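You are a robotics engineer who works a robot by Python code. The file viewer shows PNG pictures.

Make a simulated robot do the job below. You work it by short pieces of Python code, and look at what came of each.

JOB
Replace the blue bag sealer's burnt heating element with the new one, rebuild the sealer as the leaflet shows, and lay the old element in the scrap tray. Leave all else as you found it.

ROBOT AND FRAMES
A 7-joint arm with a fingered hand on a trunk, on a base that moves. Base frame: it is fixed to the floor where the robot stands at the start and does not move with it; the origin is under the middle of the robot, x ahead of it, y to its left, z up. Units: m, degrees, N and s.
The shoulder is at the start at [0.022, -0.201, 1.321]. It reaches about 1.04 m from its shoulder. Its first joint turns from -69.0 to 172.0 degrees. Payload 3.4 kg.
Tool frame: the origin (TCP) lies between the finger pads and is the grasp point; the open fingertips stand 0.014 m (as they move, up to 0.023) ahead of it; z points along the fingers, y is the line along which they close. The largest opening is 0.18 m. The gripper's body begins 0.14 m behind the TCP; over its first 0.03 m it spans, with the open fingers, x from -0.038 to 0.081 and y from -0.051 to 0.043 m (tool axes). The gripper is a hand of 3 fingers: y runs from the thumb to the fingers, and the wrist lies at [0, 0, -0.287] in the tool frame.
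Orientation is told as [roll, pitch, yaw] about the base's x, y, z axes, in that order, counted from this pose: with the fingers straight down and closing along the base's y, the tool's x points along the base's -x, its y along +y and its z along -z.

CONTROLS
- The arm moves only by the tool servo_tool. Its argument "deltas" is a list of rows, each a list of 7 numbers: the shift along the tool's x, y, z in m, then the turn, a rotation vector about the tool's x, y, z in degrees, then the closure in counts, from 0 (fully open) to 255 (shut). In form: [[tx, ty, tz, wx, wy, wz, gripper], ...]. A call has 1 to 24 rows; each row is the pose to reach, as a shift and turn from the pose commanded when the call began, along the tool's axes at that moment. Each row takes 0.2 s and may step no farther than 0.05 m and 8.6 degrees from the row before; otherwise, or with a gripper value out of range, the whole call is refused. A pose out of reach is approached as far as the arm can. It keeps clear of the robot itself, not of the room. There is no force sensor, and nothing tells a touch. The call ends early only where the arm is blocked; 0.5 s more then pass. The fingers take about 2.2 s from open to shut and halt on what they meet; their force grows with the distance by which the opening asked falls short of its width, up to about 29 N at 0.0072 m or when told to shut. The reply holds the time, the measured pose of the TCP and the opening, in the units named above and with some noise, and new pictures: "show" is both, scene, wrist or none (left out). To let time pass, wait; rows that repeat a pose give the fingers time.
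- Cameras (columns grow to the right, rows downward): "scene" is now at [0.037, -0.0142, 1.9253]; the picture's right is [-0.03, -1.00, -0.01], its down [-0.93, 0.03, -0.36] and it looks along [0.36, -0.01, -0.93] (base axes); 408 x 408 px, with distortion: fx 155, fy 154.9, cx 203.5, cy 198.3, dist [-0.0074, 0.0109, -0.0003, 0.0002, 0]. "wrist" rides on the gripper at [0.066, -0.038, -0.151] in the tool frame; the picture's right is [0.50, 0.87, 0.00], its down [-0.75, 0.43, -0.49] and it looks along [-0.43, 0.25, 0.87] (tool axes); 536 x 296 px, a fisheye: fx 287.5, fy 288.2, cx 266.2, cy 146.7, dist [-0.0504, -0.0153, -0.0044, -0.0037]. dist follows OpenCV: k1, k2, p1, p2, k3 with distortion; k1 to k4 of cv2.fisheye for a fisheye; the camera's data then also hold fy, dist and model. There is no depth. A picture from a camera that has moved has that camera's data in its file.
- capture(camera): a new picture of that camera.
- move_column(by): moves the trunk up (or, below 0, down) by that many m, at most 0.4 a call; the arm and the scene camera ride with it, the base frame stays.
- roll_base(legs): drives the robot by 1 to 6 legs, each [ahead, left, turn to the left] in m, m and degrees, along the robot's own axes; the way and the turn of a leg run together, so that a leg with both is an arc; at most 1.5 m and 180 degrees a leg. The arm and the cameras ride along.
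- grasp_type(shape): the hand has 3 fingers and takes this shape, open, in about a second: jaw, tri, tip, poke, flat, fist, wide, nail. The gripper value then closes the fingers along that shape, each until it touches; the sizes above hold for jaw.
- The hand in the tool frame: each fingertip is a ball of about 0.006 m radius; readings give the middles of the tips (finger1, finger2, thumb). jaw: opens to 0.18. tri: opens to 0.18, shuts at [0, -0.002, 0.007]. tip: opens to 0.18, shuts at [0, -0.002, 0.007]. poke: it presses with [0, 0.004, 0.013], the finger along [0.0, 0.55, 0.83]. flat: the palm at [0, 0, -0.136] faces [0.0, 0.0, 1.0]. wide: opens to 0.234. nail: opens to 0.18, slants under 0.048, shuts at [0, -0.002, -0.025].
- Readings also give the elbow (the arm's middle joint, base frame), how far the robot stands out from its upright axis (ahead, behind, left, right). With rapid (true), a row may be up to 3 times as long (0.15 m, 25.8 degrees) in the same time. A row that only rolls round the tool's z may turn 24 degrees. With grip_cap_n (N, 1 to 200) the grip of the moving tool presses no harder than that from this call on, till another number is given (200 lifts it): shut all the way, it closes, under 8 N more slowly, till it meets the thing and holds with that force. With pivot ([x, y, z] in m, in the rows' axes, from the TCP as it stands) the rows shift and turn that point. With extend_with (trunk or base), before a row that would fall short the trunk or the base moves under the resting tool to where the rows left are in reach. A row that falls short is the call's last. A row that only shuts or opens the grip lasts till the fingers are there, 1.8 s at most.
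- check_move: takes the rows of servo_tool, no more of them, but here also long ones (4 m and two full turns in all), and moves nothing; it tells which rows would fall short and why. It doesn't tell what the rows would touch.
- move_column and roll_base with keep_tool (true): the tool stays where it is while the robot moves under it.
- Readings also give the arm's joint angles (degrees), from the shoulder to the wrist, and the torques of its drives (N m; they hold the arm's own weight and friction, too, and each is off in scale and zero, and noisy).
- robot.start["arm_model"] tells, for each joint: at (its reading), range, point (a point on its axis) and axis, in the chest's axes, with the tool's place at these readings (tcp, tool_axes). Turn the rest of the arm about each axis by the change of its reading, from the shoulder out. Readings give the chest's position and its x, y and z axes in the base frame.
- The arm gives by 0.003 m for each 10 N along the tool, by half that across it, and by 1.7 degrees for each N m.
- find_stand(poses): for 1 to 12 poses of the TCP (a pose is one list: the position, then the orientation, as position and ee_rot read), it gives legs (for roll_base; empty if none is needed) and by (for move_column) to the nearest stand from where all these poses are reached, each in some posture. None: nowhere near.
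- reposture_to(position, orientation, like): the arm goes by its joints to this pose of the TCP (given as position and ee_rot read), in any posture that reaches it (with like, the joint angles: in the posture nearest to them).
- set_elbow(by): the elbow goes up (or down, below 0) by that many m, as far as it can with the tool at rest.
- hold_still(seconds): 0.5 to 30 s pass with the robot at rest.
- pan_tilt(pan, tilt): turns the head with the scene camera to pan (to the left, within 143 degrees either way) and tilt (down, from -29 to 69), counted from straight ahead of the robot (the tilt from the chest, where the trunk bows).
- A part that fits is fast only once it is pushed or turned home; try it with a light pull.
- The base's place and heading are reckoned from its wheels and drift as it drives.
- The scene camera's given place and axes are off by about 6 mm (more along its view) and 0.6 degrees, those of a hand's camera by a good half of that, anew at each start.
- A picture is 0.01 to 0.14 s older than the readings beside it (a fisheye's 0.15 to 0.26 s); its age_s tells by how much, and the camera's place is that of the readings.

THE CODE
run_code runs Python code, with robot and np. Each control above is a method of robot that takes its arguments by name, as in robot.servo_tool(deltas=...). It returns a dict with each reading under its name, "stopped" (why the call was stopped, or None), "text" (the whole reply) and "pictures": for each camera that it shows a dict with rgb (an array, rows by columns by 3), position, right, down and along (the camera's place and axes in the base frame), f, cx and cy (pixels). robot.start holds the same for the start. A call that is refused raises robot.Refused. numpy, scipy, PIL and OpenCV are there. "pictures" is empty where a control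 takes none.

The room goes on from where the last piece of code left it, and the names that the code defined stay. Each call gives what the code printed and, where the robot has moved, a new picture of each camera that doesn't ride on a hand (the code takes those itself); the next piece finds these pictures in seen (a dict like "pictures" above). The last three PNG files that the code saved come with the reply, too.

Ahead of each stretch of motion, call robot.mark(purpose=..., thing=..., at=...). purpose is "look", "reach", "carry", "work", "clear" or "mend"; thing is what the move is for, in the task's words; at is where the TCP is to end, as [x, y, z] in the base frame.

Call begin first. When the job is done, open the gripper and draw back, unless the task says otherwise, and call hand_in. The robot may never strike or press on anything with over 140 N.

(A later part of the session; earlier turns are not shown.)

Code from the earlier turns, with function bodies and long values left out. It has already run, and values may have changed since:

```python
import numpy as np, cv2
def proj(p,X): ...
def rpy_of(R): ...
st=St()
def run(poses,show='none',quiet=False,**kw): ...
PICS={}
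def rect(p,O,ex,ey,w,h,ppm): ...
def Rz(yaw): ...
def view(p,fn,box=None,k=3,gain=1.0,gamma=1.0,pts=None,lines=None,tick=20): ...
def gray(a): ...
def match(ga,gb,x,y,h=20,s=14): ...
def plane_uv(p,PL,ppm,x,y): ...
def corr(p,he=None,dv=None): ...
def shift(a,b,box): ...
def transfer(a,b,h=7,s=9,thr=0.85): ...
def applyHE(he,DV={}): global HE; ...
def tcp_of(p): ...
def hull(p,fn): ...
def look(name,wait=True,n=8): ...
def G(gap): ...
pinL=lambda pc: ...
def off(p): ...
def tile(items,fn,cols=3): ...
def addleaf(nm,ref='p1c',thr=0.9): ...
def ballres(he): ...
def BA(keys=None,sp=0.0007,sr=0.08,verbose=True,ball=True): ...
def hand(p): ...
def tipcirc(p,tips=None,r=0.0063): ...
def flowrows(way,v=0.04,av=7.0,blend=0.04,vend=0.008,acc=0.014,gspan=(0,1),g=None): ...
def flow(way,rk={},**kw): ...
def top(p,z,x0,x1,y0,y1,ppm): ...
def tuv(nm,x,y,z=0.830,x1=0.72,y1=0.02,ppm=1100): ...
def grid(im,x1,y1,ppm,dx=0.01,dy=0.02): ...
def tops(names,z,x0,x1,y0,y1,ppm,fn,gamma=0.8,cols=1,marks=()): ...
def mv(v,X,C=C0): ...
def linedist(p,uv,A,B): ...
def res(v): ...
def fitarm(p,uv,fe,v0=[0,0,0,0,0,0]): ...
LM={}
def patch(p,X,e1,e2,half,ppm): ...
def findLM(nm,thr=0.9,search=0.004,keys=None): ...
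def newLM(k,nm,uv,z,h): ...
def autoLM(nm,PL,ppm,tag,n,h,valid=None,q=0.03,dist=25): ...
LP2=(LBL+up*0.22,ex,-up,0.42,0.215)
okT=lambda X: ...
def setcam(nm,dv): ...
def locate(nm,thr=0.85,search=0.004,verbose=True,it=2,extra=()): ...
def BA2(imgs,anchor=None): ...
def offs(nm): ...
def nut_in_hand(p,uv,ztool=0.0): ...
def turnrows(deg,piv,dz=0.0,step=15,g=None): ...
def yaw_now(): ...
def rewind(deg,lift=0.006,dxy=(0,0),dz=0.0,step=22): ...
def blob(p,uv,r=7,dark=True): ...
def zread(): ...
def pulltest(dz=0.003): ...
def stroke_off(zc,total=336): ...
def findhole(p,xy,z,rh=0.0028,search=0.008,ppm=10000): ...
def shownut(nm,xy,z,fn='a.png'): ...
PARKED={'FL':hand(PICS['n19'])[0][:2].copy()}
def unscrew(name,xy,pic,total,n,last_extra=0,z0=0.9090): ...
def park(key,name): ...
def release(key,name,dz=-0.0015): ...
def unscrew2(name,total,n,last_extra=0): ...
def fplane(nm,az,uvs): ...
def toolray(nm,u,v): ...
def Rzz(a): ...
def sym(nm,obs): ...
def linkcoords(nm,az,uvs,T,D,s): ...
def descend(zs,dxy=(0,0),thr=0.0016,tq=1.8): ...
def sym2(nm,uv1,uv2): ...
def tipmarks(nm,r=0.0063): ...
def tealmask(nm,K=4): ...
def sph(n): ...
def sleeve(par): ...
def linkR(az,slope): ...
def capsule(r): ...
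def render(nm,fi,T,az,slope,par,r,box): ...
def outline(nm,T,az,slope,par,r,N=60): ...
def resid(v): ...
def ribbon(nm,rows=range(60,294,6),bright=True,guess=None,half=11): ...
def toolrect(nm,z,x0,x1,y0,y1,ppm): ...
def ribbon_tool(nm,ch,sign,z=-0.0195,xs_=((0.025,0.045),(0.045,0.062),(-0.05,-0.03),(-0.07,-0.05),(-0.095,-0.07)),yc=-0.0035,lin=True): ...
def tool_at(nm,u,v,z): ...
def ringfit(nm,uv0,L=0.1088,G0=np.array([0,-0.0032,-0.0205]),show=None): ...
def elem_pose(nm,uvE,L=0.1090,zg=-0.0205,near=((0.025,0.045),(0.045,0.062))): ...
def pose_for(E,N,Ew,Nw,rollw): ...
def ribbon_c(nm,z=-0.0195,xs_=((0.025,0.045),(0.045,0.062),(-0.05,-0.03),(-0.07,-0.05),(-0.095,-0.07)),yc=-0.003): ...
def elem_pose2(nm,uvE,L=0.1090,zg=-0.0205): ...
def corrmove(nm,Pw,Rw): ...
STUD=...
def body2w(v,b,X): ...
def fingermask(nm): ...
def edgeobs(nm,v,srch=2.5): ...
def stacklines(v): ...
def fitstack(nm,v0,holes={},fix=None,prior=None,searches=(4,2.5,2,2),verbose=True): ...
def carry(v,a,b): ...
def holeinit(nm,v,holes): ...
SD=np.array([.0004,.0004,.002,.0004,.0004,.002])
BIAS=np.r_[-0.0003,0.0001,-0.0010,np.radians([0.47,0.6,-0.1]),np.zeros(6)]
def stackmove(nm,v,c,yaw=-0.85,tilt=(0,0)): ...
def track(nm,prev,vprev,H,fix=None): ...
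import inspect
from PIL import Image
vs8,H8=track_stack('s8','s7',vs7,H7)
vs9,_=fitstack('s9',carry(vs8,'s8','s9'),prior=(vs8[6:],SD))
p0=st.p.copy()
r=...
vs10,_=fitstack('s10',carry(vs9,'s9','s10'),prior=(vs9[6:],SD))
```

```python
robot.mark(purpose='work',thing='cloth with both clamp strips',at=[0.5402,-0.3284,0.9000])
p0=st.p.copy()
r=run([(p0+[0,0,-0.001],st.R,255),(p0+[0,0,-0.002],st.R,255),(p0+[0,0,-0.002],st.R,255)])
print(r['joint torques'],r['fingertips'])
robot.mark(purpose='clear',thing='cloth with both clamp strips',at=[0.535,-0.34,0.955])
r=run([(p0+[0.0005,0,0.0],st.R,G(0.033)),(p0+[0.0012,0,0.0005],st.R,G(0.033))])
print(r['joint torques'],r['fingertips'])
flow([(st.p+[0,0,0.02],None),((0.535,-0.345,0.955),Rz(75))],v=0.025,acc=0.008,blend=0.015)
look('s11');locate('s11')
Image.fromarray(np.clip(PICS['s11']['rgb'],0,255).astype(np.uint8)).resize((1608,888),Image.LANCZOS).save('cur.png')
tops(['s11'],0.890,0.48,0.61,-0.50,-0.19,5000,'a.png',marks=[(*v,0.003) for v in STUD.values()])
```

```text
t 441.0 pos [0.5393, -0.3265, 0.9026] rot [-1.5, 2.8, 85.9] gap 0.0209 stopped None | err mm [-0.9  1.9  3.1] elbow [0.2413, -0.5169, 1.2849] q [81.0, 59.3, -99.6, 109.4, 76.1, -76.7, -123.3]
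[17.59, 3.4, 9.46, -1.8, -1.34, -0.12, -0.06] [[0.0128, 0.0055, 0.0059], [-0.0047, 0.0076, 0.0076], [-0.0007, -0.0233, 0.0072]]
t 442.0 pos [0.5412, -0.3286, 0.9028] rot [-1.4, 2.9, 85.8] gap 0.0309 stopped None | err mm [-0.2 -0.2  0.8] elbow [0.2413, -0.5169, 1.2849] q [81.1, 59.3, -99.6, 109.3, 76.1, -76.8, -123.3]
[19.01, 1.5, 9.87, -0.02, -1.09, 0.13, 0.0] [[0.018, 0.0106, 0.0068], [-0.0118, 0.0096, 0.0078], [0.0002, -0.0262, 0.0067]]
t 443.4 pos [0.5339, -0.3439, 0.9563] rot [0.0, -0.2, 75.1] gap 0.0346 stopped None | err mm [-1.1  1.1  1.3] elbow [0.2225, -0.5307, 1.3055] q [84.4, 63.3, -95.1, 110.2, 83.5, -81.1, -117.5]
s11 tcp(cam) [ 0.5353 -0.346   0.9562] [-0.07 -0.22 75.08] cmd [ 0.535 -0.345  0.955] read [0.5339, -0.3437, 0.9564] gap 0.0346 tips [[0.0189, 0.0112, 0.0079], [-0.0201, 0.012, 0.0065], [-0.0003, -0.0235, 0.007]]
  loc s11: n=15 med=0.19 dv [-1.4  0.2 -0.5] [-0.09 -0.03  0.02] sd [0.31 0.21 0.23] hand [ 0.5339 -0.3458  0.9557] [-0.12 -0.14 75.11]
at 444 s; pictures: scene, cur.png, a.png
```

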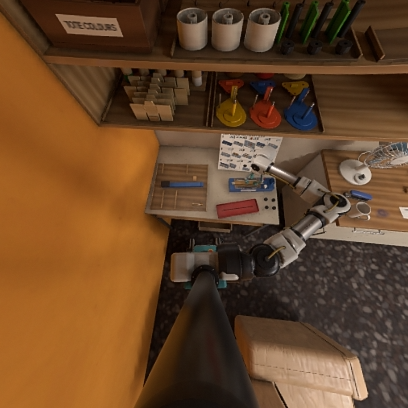

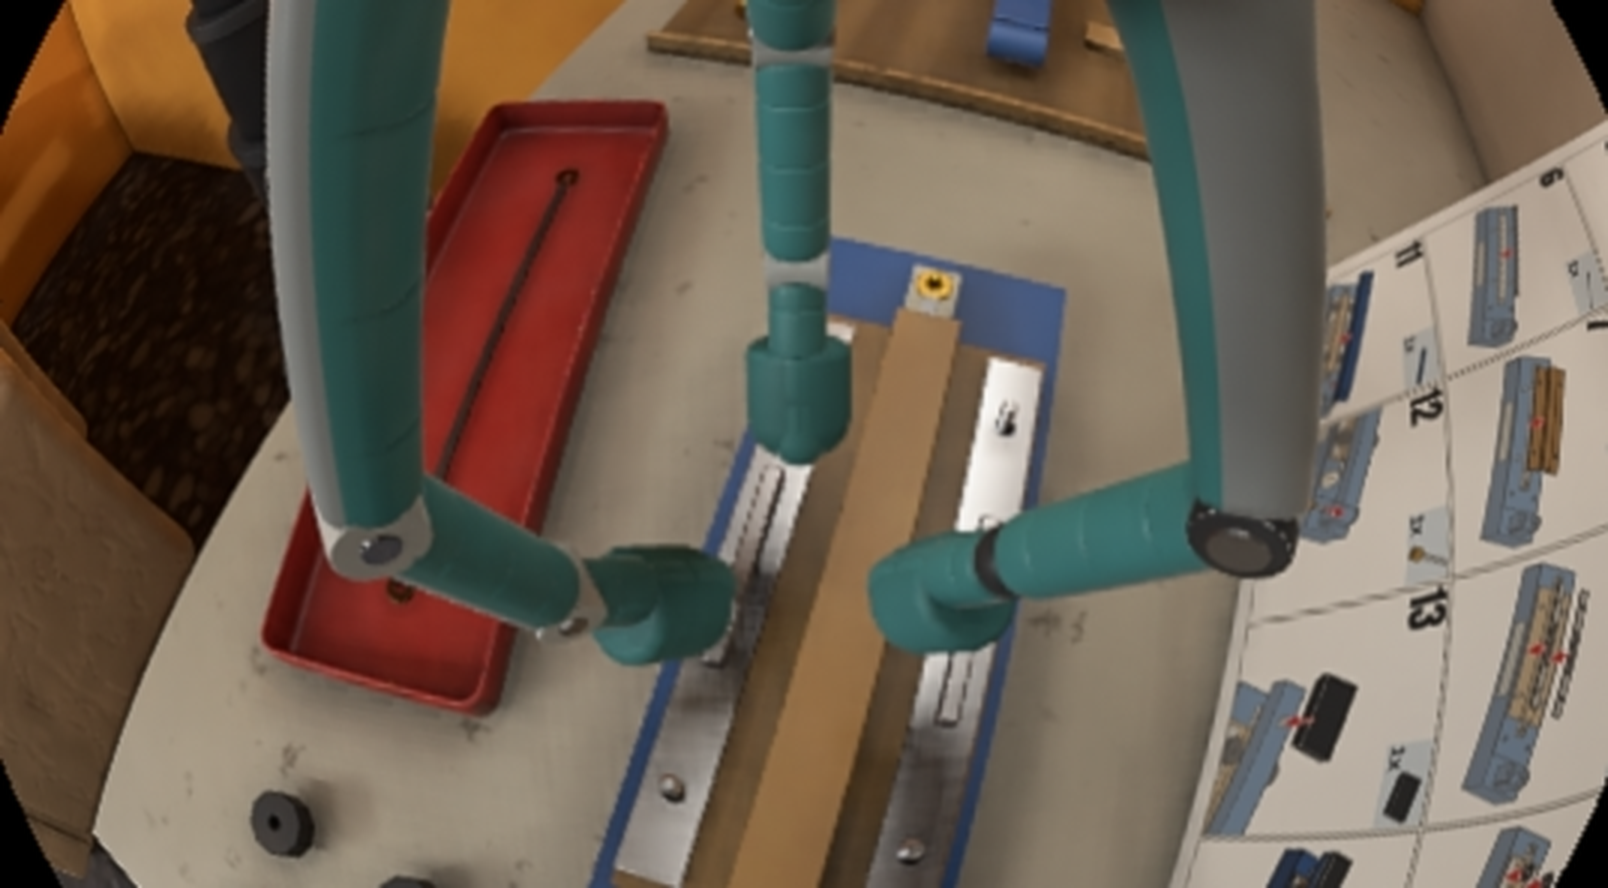

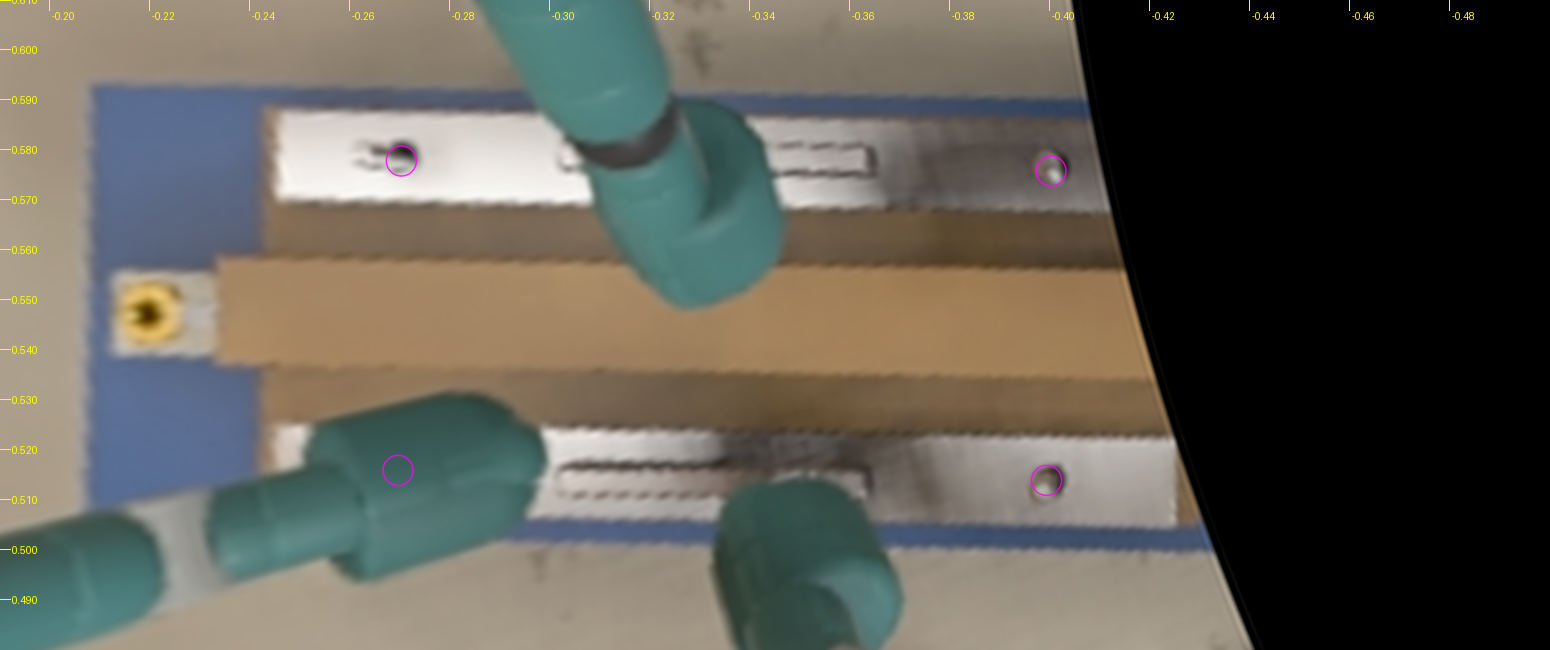

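```python
vs11,_=fitstack('s11',vs10,prior=(vs10[6:],SD))
print(list(PICS))
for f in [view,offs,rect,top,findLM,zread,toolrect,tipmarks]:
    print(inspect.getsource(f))
print(list(LM))
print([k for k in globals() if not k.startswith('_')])
```

```text
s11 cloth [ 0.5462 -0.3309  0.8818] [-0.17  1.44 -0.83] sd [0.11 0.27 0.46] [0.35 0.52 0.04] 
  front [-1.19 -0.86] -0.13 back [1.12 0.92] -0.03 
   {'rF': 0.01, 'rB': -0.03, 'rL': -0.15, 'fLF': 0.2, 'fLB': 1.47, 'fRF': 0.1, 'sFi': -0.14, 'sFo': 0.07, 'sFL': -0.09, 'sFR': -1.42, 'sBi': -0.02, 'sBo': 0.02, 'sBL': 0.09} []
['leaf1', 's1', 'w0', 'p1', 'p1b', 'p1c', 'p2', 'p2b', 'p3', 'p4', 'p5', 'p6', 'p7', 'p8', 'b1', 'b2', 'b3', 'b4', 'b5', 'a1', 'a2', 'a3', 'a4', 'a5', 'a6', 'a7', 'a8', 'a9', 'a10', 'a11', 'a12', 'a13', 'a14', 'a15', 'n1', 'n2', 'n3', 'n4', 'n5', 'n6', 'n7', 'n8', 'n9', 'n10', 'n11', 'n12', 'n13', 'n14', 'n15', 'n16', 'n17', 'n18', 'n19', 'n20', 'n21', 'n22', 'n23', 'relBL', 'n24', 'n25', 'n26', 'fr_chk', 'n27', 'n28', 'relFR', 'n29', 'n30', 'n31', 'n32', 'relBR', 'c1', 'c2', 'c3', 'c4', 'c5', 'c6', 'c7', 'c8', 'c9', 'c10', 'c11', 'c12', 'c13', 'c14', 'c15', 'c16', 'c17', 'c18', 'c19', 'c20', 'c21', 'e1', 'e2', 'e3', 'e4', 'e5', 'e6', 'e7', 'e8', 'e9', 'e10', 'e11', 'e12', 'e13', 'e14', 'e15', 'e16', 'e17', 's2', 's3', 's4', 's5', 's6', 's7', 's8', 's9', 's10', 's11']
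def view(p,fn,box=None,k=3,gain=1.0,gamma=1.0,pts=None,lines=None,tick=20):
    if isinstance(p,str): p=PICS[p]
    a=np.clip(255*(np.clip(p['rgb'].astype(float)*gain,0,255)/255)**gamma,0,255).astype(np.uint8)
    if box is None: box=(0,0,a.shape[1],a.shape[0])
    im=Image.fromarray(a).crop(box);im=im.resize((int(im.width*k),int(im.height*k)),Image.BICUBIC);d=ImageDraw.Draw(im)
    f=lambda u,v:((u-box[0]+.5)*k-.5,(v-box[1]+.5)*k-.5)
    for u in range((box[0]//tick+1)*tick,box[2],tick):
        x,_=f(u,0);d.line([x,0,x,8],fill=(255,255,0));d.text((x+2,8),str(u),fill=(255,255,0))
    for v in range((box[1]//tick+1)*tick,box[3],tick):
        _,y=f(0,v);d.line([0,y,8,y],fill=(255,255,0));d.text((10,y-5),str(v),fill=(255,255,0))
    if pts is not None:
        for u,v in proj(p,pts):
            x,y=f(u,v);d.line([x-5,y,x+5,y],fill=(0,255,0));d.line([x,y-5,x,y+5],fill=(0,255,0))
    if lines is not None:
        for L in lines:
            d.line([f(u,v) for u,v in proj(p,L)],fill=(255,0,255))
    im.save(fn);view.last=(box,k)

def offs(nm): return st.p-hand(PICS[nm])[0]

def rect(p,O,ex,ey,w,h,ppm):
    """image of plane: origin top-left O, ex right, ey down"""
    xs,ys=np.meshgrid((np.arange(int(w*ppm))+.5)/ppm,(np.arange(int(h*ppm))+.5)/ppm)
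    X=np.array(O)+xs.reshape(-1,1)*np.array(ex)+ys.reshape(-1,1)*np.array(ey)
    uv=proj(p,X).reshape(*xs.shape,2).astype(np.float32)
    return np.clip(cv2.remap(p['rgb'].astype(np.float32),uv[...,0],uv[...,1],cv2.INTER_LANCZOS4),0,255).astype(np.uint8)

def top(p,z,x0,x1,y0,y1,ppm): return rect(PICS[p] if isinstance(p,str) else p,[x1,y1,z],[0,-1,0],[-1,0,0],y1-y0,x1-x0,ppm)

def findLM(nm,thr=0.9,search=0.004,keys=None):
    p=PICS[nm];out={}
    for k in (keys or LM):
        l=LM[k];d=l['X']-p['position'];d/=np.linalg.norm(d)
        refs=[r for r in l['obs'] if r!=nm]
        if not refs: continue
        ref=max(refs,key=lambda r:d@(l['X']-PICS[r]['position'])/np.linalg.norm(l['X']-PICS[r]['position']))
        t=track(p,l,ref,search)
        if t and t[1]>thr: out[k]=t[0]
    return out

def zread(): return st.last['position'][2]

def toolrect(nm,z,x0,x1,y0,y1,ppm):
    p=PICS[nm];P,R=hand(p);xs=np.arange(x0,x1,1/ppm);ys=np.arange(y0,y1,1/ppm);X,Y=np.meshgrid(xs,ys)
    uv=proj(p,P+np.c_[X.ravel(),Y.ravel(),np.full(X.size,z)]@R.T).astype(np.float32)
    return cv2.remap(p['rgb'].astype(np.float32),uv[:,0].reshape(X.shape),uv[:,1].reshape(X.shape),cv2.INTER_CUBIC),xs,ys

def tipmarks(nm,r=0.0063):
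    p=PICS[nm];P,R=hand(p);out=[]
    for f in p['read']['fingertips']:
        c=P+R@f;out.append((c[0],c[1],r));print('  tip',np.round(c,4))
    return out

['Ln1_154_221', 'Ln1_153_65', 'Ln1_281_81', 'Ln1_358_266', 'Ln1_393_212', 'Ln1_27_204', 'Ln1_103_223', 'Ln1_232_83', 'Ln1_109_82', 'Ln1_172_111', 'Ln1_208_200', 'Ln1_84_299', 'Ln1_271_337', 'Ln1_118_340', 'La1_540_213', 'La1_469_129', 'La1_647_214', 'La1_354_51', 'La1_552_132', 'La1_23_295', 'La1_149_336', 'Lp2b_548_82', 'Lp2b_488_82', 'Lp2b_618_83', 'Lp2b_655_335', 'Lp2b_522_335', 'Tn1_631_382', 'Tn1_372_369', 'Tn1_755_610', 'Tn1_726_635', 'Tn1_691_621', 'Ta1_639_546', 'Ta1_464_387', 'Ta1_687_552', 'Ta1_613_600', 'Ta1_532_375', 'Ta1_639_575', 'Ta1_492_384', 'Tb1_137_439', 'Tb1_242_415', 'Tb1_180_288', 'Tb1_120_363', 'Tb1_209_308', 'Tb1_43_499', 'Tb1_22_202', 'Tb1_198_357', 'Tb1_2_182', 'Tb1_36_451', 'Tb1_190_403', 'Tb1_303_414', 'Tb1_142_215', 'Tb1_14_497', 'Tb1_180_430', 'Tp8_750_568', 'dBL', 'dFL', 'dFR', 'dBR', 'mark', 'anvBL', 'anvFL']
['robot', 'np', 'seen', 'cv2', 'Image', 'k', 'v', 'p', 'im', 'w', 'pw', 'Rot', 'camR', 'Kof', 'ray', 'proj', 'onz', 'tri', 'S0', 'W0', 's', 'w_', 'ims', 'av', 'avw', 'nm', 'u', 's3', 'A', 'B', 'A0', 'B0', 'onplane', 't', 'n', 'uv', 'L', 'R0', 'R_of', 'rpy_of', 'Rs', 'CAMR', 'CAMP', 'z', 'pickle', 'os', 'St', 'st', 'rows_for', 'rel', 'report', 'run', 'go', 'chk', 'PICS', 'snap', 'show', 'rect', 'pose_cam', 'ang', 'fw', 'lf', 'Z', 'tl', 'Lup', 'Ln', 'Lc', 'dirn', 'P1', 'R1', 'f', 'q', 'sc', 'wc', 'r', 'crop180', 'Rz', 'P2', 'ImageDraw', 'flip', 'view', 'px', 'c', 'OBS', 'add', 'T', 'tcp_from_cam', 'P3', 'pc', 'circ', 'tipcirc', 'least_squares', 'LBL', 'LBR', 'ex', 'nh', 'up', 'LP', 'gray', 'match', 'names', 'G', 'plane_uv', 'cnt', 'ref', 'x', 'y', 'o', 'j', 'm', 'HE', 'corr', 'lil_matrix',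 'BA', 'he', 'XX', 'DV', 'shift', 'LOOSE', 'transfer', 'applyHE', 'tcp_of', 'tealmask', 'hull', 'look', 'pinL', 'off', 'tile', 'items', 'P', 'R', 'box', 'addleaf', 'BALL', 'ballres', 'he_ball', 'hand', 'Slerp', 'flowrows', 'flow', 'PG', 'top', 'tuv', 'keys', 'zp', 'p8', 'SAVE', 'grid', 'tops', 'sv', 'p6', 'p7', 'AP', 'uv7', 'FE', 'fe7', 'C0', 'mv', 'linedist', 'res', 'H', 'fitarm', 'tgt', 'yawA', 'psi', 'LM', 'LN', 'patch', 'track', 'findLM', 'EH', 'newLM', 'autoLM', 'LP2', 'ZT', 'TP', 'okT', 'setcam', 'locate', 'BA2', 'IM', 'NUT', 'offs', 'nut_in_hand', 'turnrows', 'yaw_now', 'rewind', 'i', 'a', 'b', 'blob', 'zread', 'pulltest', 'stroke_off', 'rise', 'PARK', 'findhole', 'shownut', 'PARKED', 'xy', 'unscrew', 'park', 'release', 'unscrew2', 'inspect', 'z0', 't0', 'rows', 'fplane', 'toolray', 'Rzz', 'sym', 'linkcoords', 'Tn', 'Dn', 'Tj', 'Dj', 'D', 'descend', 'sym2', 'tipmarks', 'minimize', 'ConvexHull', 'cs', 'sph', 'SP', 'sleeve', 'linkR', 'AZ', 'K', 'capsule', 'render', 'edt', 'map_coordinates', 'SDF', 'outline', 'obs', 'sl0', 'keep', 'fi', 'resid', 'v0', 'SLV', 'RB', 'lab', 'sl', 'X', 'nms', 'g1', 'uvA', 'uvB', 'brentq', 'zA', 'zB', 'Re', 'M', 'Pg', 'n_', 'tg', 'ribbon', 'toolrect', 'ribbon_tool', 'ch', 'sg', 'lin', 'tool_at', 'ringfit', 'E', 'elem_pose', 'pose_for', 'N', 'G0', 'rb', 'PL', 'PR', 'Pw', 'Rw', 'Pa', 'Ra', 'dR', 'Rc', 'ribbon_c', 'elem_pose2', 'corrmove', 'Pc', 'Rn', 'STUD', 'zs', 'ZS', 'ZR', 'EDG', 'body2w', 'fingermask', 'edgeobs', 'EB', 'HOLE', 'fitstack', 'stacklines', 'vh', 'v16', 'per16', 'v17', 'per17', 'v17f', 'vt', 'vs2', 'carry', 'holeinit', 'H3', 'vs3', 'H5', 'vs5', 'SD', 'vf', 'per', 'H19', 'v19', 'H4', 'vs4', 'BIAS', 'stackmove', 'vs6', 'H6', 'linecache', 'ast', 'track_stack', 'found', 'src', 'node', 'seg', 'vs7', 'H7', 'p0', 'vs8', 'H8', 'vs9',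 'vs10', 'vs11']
at 444 s; pictures: none, as the robot has not moved
```

```python
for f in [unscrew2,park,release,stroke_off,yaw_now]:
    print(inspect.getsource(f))
import linecache
# recover earlier calls, if the sources are cached
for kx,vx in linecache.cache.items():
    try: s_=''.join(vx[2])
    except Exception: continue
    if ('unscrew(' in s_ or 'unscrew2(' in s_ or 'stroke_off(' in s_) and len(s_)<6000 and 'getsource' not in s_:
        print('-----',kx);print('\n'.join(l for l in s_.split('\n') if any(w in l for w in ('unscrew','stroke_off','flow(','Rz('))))
print(LP2 if 'LP2' in globals() else None)
for n in ['n1','n2','n3','n5','n8','n12','n16','n18','n20','n21','n22','n23','relBL','n24','n25','n26','fr_chk','n27','n28','relFR','n29','n30','n31','n32','relBR']:
    P,R=hand(PICS[n]);print(n,P,np.round(rpy_of(R),1))
```

```text
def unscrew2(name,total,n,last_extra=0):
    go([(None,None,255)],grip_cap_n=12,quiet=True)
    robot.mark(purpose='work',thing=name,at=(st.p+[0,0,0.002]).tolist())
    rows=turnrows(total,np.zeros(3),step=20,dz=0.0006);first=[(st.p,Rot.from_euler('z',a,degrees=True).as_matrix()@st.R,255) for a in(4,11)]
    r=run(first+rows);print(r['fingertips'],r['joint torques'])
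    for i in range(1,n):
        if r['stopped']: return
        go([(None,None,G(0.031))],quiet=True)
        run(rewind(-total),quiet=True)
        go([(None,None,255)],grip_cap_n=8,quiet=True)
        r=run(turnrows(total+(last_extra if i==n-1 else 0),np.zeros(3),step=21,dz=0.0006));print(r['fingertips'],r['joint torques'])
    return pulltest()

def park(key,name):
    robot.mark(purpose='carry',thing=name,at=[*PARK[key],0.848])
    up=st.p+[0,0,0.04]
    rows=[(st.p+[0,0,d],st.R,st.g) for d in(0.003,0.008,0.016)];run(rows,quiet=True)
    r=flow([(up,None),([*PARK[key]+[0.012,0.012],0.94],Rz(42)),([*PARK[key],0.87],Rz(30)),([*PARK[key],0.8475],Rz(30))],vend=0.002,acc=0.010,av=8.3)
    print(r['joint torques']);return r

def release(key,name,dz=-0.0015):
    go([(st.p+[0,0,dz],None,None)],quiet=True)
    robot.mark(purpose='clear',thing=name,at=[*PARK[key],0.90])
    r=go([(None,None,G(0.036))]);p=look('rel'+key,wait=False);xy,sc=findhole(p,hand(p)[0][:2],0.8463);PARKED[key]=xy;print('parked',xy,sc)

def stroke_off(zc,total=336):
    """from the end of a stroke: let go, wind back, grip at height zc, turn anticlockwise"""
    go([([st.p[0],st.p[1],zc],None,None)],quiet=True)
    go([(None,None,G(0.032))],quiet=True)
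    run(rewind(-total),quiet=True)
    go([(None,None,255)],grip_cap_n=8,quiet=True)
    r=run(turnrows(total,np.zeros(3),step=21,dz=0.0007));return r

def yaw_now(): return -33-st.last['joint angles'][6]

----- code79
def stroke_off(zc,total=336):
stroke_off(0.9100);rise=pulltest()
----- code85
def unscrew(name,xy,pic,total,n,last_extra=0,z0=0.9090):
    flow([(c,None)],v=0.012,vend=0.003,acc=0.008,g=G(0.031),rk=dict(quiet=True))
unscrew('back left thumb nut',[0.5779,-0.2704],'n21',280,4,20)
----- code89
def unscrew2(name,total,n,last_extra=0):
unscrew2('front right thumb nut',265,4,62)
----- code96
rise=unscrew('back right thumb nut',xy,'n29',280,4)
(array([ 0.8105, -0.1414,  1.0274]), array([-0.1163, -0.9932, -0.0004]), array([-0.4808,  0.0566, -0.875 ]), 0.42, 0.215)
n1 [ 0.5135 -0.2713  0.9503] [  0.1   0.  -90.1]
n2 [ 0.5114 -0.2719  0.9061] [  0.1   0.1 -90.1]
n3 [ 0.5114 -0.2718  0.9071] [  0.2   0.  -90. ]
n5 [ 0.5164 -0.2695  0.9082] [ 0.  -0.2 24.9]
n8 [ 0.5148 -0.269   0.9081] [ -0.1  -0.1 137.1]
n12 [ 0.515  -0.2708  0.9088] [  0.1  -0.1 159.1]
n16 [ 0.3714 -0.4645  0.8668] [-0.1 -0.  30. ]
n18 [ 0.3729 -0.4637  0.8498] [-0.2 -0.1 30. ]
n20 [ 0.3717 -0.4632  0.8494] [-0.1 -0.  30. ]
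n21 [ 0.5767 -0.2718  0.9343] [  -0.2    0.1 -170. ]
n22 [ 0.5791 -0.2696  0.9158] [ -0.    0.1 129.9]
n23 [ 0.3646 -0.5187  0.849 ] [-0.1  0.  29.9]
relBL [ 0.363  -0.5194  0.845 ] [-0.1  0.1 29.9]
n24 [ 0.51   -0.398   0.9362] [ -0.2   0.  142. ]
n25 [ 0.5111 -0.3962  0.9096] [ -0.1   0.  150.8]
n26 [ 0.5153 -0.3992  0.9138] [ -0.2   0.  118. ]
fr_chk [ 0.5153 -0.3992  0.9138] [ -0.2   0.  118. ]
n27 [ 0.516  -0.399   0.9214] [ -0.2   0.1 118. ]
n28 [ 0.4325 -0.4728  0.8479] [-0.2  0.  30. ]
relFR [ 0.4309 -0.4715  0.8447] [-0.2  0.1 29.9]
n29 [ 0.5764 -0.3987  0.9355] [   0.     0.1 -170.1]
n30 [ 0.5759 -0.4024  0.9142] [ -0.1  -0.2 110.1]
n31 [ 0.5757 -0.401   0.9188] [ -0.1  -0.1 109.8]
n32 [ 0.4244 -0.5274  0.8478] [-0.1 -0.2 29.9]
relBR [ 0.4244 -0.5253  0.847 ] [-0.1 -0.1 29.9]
at 444 s; pictures: none, as the robot has not moved
```

```python
a=rect(PICS['p2b'],LP2[0],LP2[1],LP2[2],0.42,0.215,3800);Image.fromarray(a).save('a.png')
tile([(n,(190,110,340,250),3.5,dict(gamma=0.7)) for n in ('n21','n22','n23','n25','n26','n27','n29','n30','n31')],'b.png',3)
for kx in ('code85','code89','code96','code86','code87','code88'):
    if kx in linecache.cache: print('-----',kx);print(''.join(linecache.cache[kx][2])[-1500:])
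```

```text
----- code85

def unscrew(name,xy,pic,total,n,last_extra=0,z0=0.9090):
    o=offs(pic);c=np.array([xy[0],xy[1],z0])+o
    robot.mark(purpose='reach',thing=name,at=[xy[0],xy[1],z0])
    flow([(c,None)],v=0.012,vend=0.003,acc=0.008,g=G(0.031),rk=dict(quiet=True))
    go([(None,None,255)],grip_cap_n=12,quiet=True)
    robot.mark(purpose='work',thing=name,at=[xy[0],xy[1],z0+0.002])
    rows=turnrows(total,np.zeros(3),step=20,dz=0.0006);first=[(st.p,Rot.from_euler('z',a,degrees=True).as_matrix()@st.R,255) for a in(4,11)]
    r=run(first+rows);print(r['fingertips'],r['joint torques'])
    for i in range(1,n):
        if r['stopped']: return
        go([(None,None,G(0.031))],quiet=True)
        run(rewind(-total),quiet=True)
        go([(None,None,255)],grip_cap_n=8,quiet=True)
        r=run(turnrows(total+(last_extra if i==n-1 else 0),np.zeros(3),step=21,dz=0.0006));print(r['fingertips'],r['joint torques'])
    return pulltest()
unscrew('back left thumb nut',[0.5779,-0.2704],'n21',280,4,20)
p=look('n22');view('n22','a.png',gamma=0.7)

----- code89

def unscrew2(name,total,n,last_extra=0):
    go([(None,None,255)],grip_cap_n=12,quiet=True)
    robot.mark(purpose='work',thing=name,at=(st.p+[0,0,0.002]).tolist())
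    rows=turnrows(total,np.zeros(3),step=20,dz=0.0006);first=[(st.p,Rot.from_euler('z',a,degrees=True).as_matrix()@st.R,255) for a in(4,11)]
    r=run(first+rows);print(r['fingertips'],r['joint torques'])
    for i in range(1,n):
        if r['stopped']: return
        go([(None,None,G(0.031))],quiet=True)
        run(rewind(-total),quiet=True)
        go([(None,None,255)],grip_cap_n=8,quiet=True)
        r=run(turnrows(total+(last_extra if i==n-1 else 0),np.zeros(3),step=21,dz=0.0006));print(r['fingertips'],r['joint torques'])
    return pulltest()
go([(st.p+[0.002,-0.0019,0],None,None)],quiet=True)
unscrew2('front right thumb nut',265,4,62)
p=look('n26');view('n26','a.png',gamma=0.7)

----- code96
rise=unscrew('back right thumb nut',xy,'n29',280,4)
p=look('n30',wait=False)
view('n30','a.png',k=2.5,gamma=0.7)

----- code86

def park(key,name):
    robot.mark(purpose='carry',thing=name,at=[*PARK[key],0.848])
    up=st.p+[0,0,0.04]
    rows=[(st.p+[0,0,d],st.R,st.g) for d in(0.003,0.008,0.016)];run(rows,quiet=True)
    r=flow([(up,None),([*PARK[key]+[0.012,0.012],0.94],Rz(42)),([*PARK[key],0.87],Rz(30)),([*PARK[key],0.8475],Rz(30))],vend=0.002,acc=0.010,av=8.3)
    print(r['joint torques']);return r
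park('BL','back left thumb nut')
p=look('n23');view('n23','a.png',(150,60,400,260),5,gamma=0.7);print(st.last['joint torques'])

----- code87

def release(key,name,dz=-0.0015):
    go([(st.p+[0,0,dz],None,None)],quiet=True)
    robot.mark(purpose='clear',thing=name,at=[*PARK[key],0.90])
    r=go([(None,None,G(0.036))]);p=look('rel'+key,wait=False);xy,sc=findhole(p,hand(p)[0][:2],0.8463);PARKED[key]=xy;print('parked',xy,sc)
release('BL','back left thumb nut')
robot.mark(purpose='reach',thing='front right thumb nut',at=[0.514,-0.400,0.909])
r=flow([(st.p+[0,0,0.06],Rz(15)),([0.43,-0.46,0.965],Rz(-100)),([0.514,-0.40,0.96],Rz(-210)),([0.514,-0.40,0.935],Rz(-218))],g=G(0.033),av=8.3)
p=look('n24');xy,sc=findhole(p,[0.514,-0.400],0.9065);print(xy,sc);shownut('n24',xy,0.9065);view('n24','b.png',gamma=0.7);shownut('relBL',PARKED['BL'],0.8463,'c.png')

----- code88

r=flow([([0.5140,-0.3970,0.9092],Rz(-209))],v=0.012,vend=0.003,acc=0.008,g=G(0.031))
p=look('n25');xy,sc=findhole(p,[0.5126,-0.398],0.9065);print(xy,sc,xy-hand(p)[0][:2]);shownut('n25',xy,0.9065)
at 444 s; pictures: a.png, b.png
```

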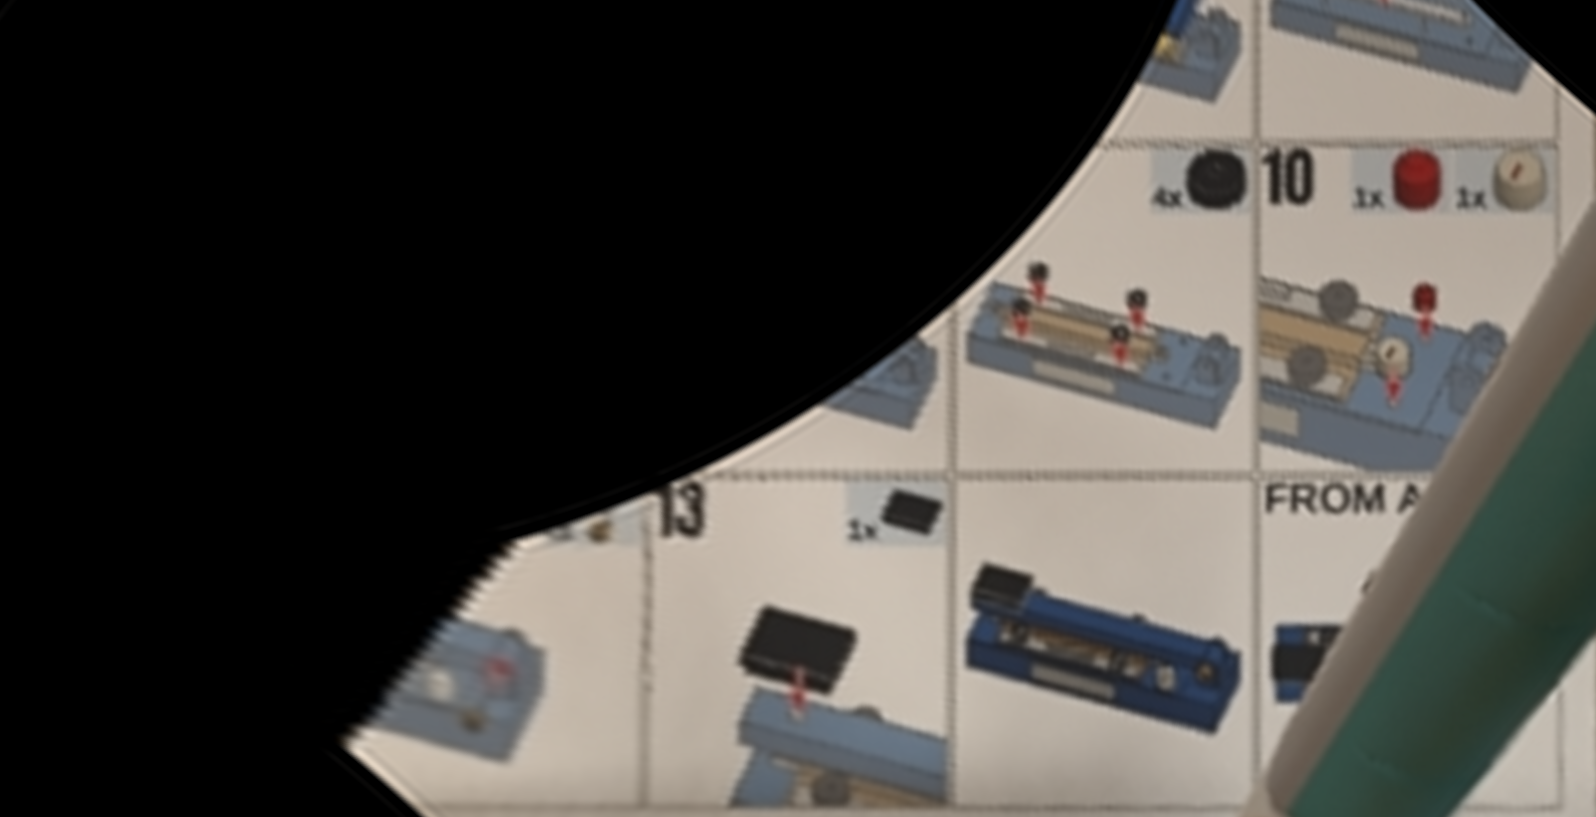

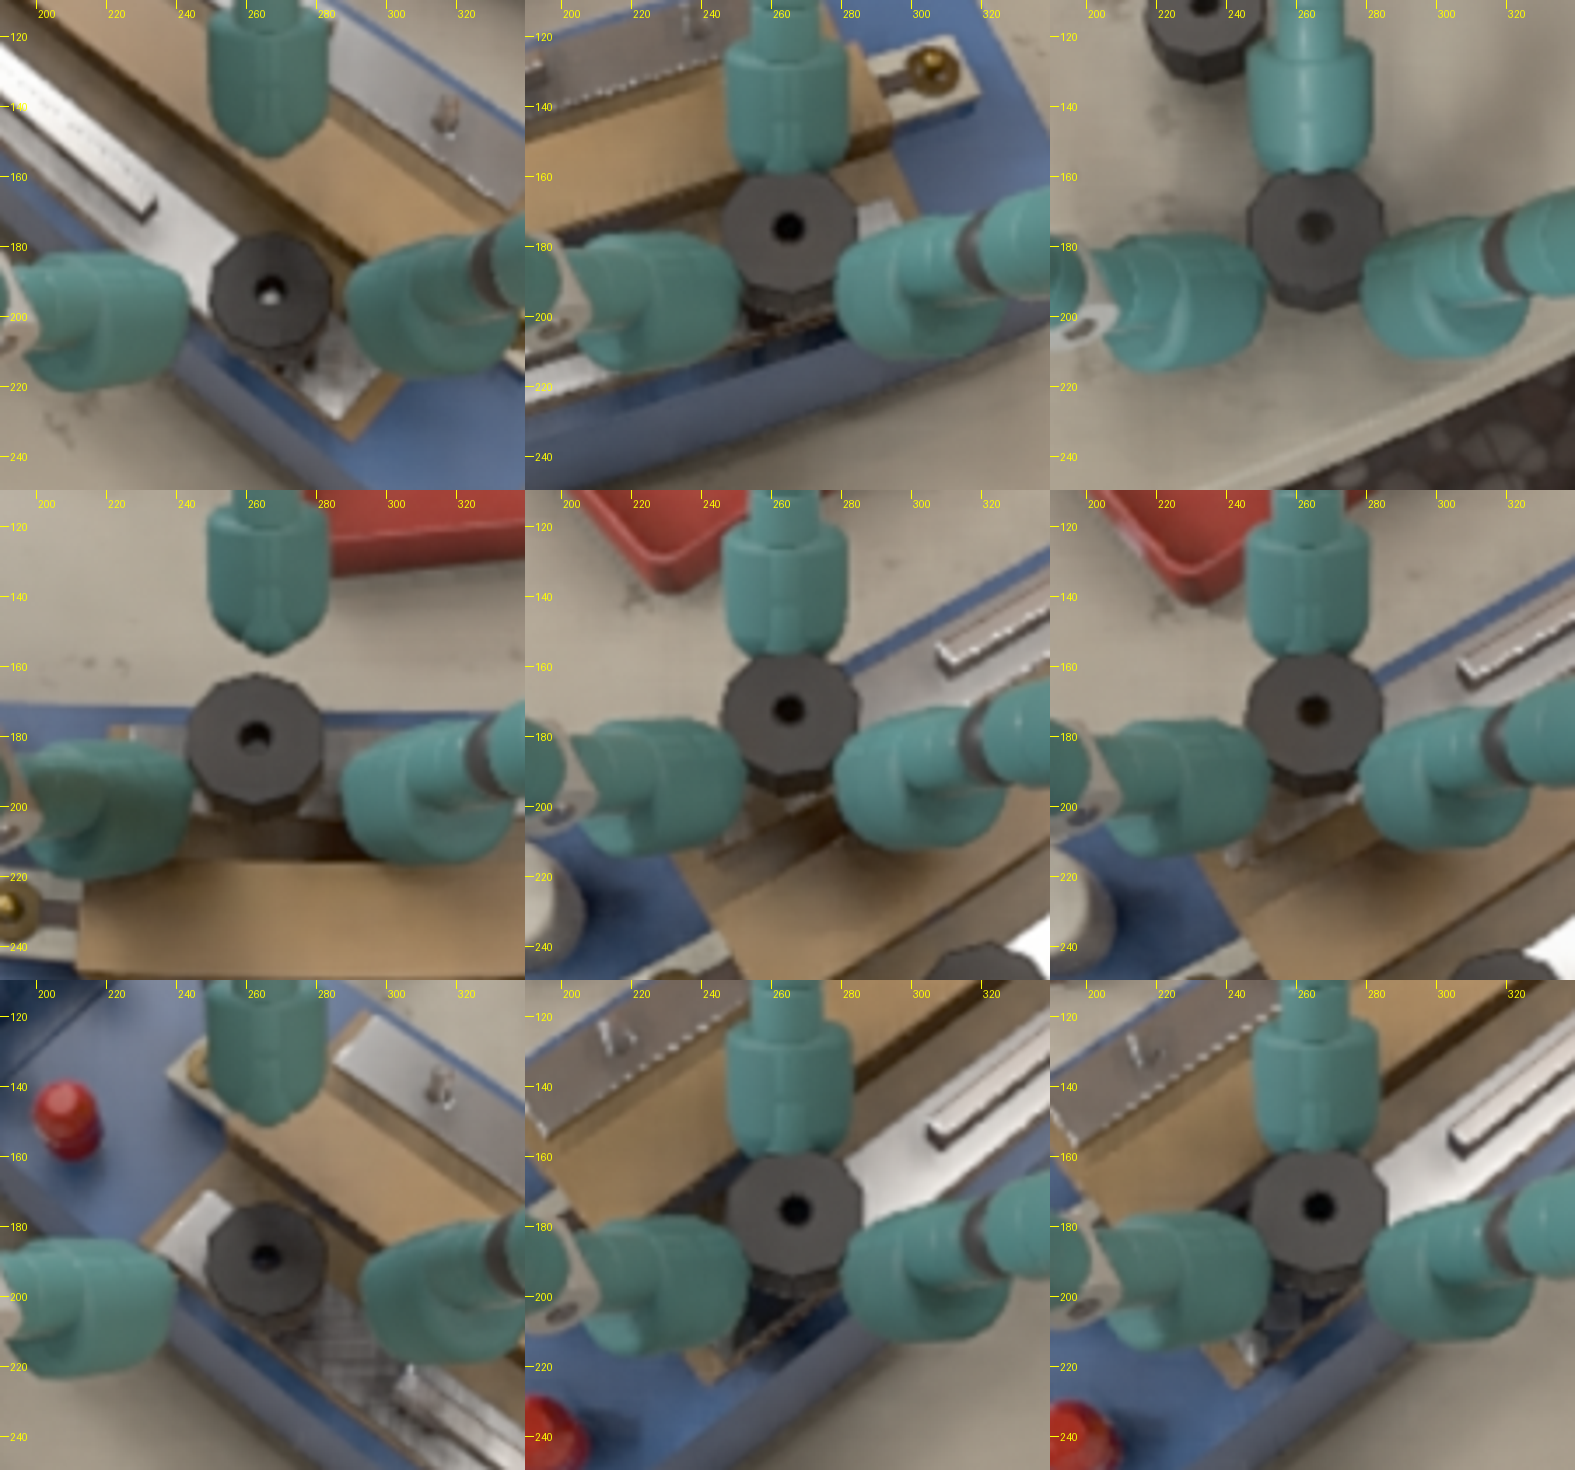

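```python
NAME={'FR':'front right thumb nut','FL':'front left thumb nut','BR':'back right thumb nut','BL':'back left thumb nut'}
def nutpic(nm,fn='a.png',box=(170,90,360,260),k=6): view(nm,fn,box,k,gamma=0.7)
def to_nut(key,nm,via=()):
    xy=PARKED[key];robot.mark(purpose='reach',thing=NAME[key],at=[xy[0],xy[1],0.849])
    flow(list(via)+[([xy[0]+0.004,xy[1]+0.004,0.935],Rz(32 if not via else 22)),([xy[0],xy[1],0.88],Rz(30)),([xy[0]+0.0005,xy[1],0.8485],Rz(30))],vend=0.003,acc=0.010,av=8.3,g=G(0.034),blend=0.03)
    p=look(nm);h,sc=findhole(p,xy,0.8463);P,R=hand(p);print('hole',h,round(sc,1),'off from hand mm',np.round((h-P[:2])*1e3,1),'hand z',P[2]);nutpic(nm);return h,P
h,P=to_nut('FR','m1')
```

```text
t 446.5 pos [0.4307, -0.4671, 0.8475] rot [-0.1, 0.1, 29.8] gap 0.035 stopped None | err mm [-1.3  3.3 -1. ] elbow [0.1137, -0.5736, 1.2938] q [74.1, 79.9, -102.3, 113.1, 74.9, -65.6, -83.0]
m1 tcp(cam) [ 0.4293 -0.4698  0.8465] [-0.04  0.1  29.85] cmd [ 0.432  -0.4704  0.8485] read [0.4308, -0.4673, 0.8475] gap 0.035 tips [[0.02, 0.0115, 0.0072], [-0.0201, 0.012, 0.0065], [-0.0003, -0.0235, 0.007]]
hole [ 0.4303 -0.4696] 4.0 off from hand mm [1.1 0.2] hand z 0.8464570301684682
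at 447 s; pictures: scene, a.png
```

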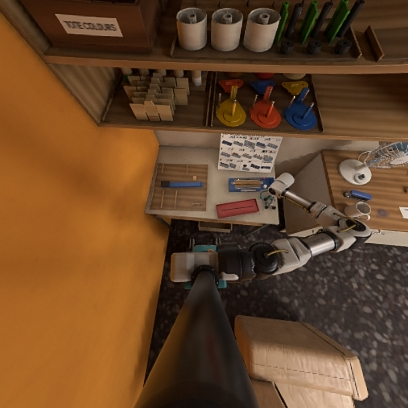

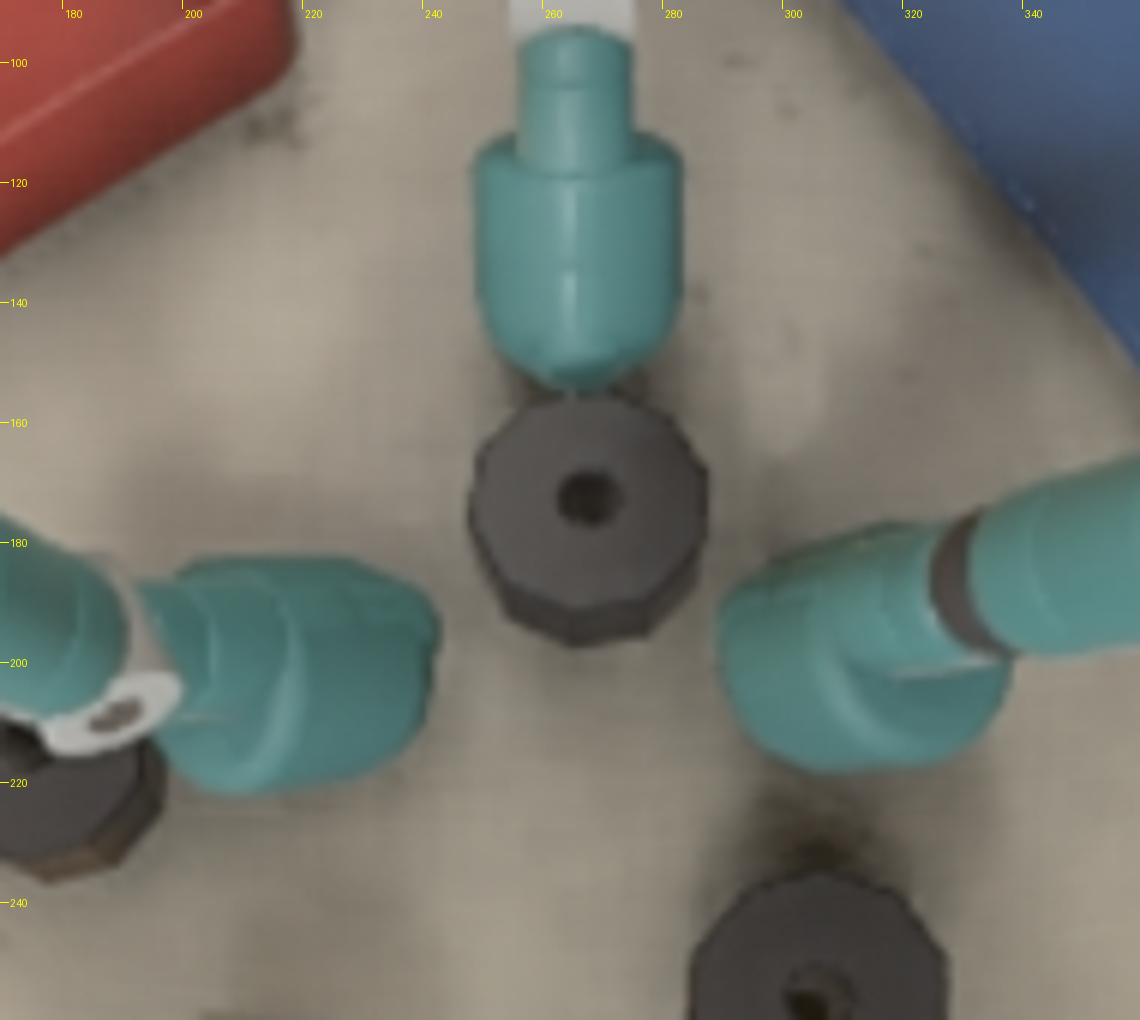

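```python
f=locate('m1');print(list(f))
view('m1','a.png',k=3,gamma=0.8,pts=[LM[k]['X'] for k in f])
h,sc=findhole(PICS['m1'],PARKED['FR'],0.8463);P,R=hand(PICS['m1']);print(h,P,(h-P[:2])*1e3)
```

```text
loc m1: n=4 med=0.18 dv [ 1.5 -0.8  1.3] [ 0.06 -0.02  0.07] sd [0.3 0.2 0.3] hand [ 0.4308 -0.4707  0.8478] [ 0.01  0.06 29.92]
['La1_540_213', 'Tn1_691_621', 'Tb1_303_414', 'dBR']
[ 0.4321 -0.4699] [ 0.4308 -0.4707  0.8478] [1.3264 0.7124]
at 447 s; pictures: a.png
```

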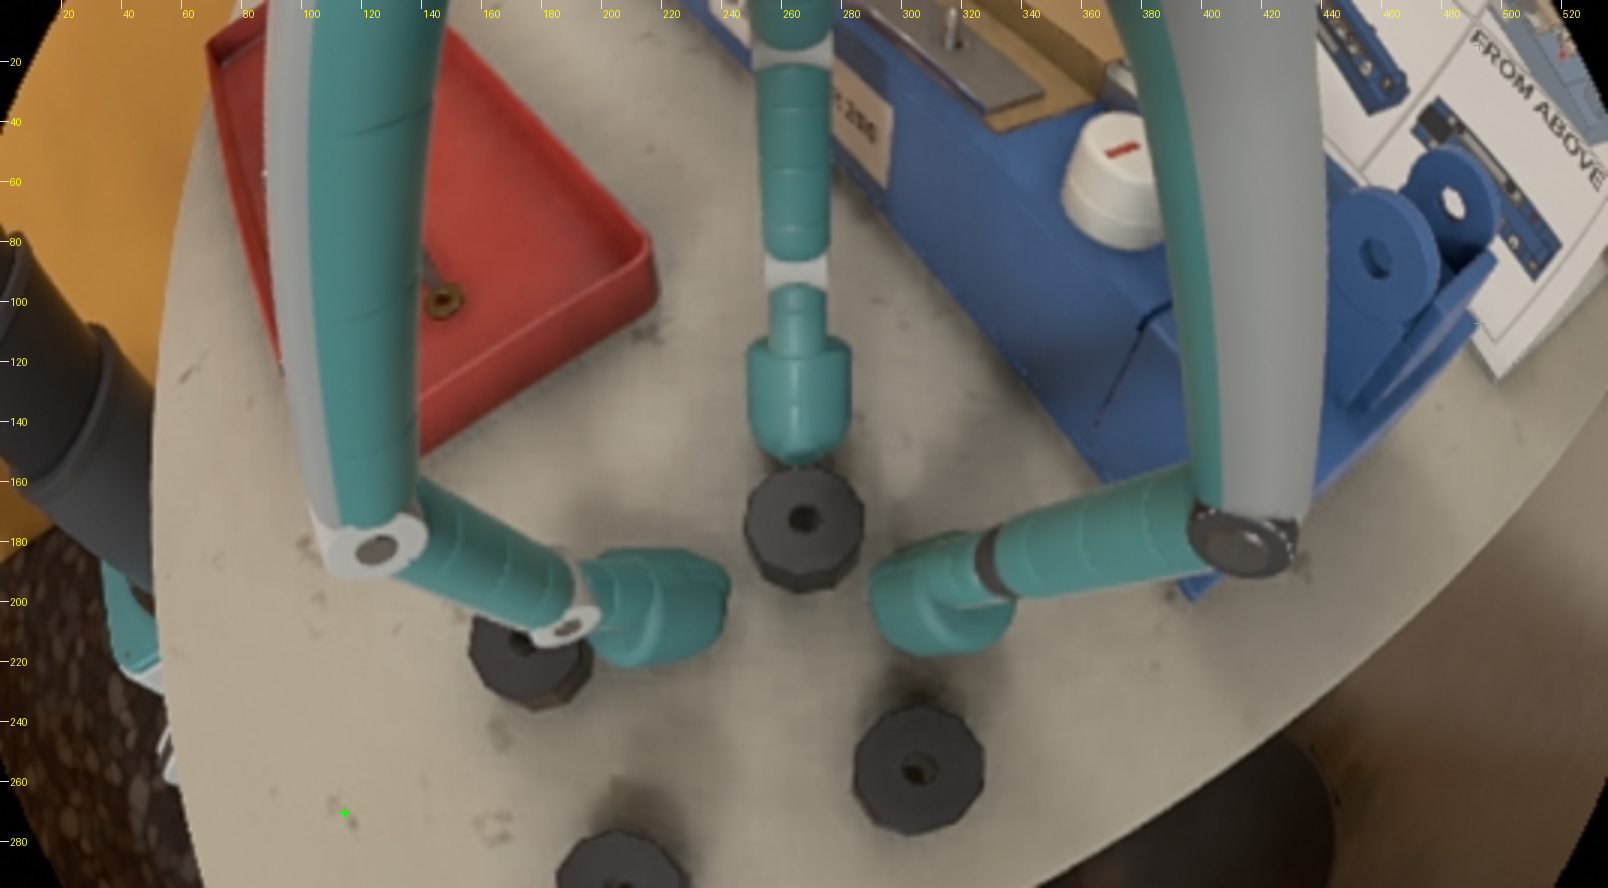

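```python
def holepx(nm,uv0,r=4.2):
    """sub-pixel centre of the nut's top from its outline's dark hole"""
    a=PICS[nm]['rgb'].astype(float).mean(2);u,v=uv0
    yy,xx=np.mgrid[:a.shape[0],:a.shape[1]]
    for _ in range(5):
        d=np.hypot(xx-u,yy-v);bg=np.median(a[(d>7)&(d<11)]);w=np.clip(bg-a,0,None)*(d<7);w=np.clip(w/(0.6*w.max()),0,1);w[w<0.2]=0
        u,v=(w*xx).sum()/w.sum(),(w*yy).sum()/w.sum()
    return np.array([u,v])
r=run([(st.p+[0.0012,0.0005,0.0010],st.R,st.g),(st.p+[0.0012,0.0005,0.0010],st.R,255)],grip_cap_n=8)
p=look('m2');locate('m2');P,R=hand(p)
h,sc=findhole(p,PARKED['FR'],0.8463);print(h,sc,'in hand',R.T@(np.r_[h,0.8463]-P)*1e3,proj(p,np.r_[h,0.8463]),holepx('m2',proj(p,np.r_[h,0.8463])[0]))
nutpic('m2')
```

```text
t 448.2 pos [0.4318, -0.4703, 0.8491] rot [-0.1, 0.1, 29.8] gap 0.0231 stopped None | err mm [-1.4 -0.4 -0.4] elbow [0.114, -0.5725, 1.2958] q [74.2, 79.9, -102.1, 113.0, 75.0, -65.8, -83.1]
m2 tcp(cam) [ 0.4319 -0.4705  0.85  ] [-0.11  0.03 29.87] cmd [ 0.4332 -0.4699  0.8495] read [0.4317, -0.4702, 0.8491] gap 0.0227 tips [[0.0134, 0.0071, 0.0065], [-0.0141, 0.0084, 0.0065], [0.0003, -0.0163, 0.0063]]
  loc m2: n=6 med=0.22 dv [ 0.1 -0.3 -0.6] [-0.03  0.04  0.02] sd [0.24 0.19 0.27] hand [ 0.432  -0.4707  0.8494] [-0.12  0.08 29.89]
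[ 0.433  -0.4691] 3.786585807800293 in hand [-1.6386  0.5936  3.6925] [[266.8597 173.4322]] [266.9813 173.4285]
at 449 s; pictures: scene, a.png
```

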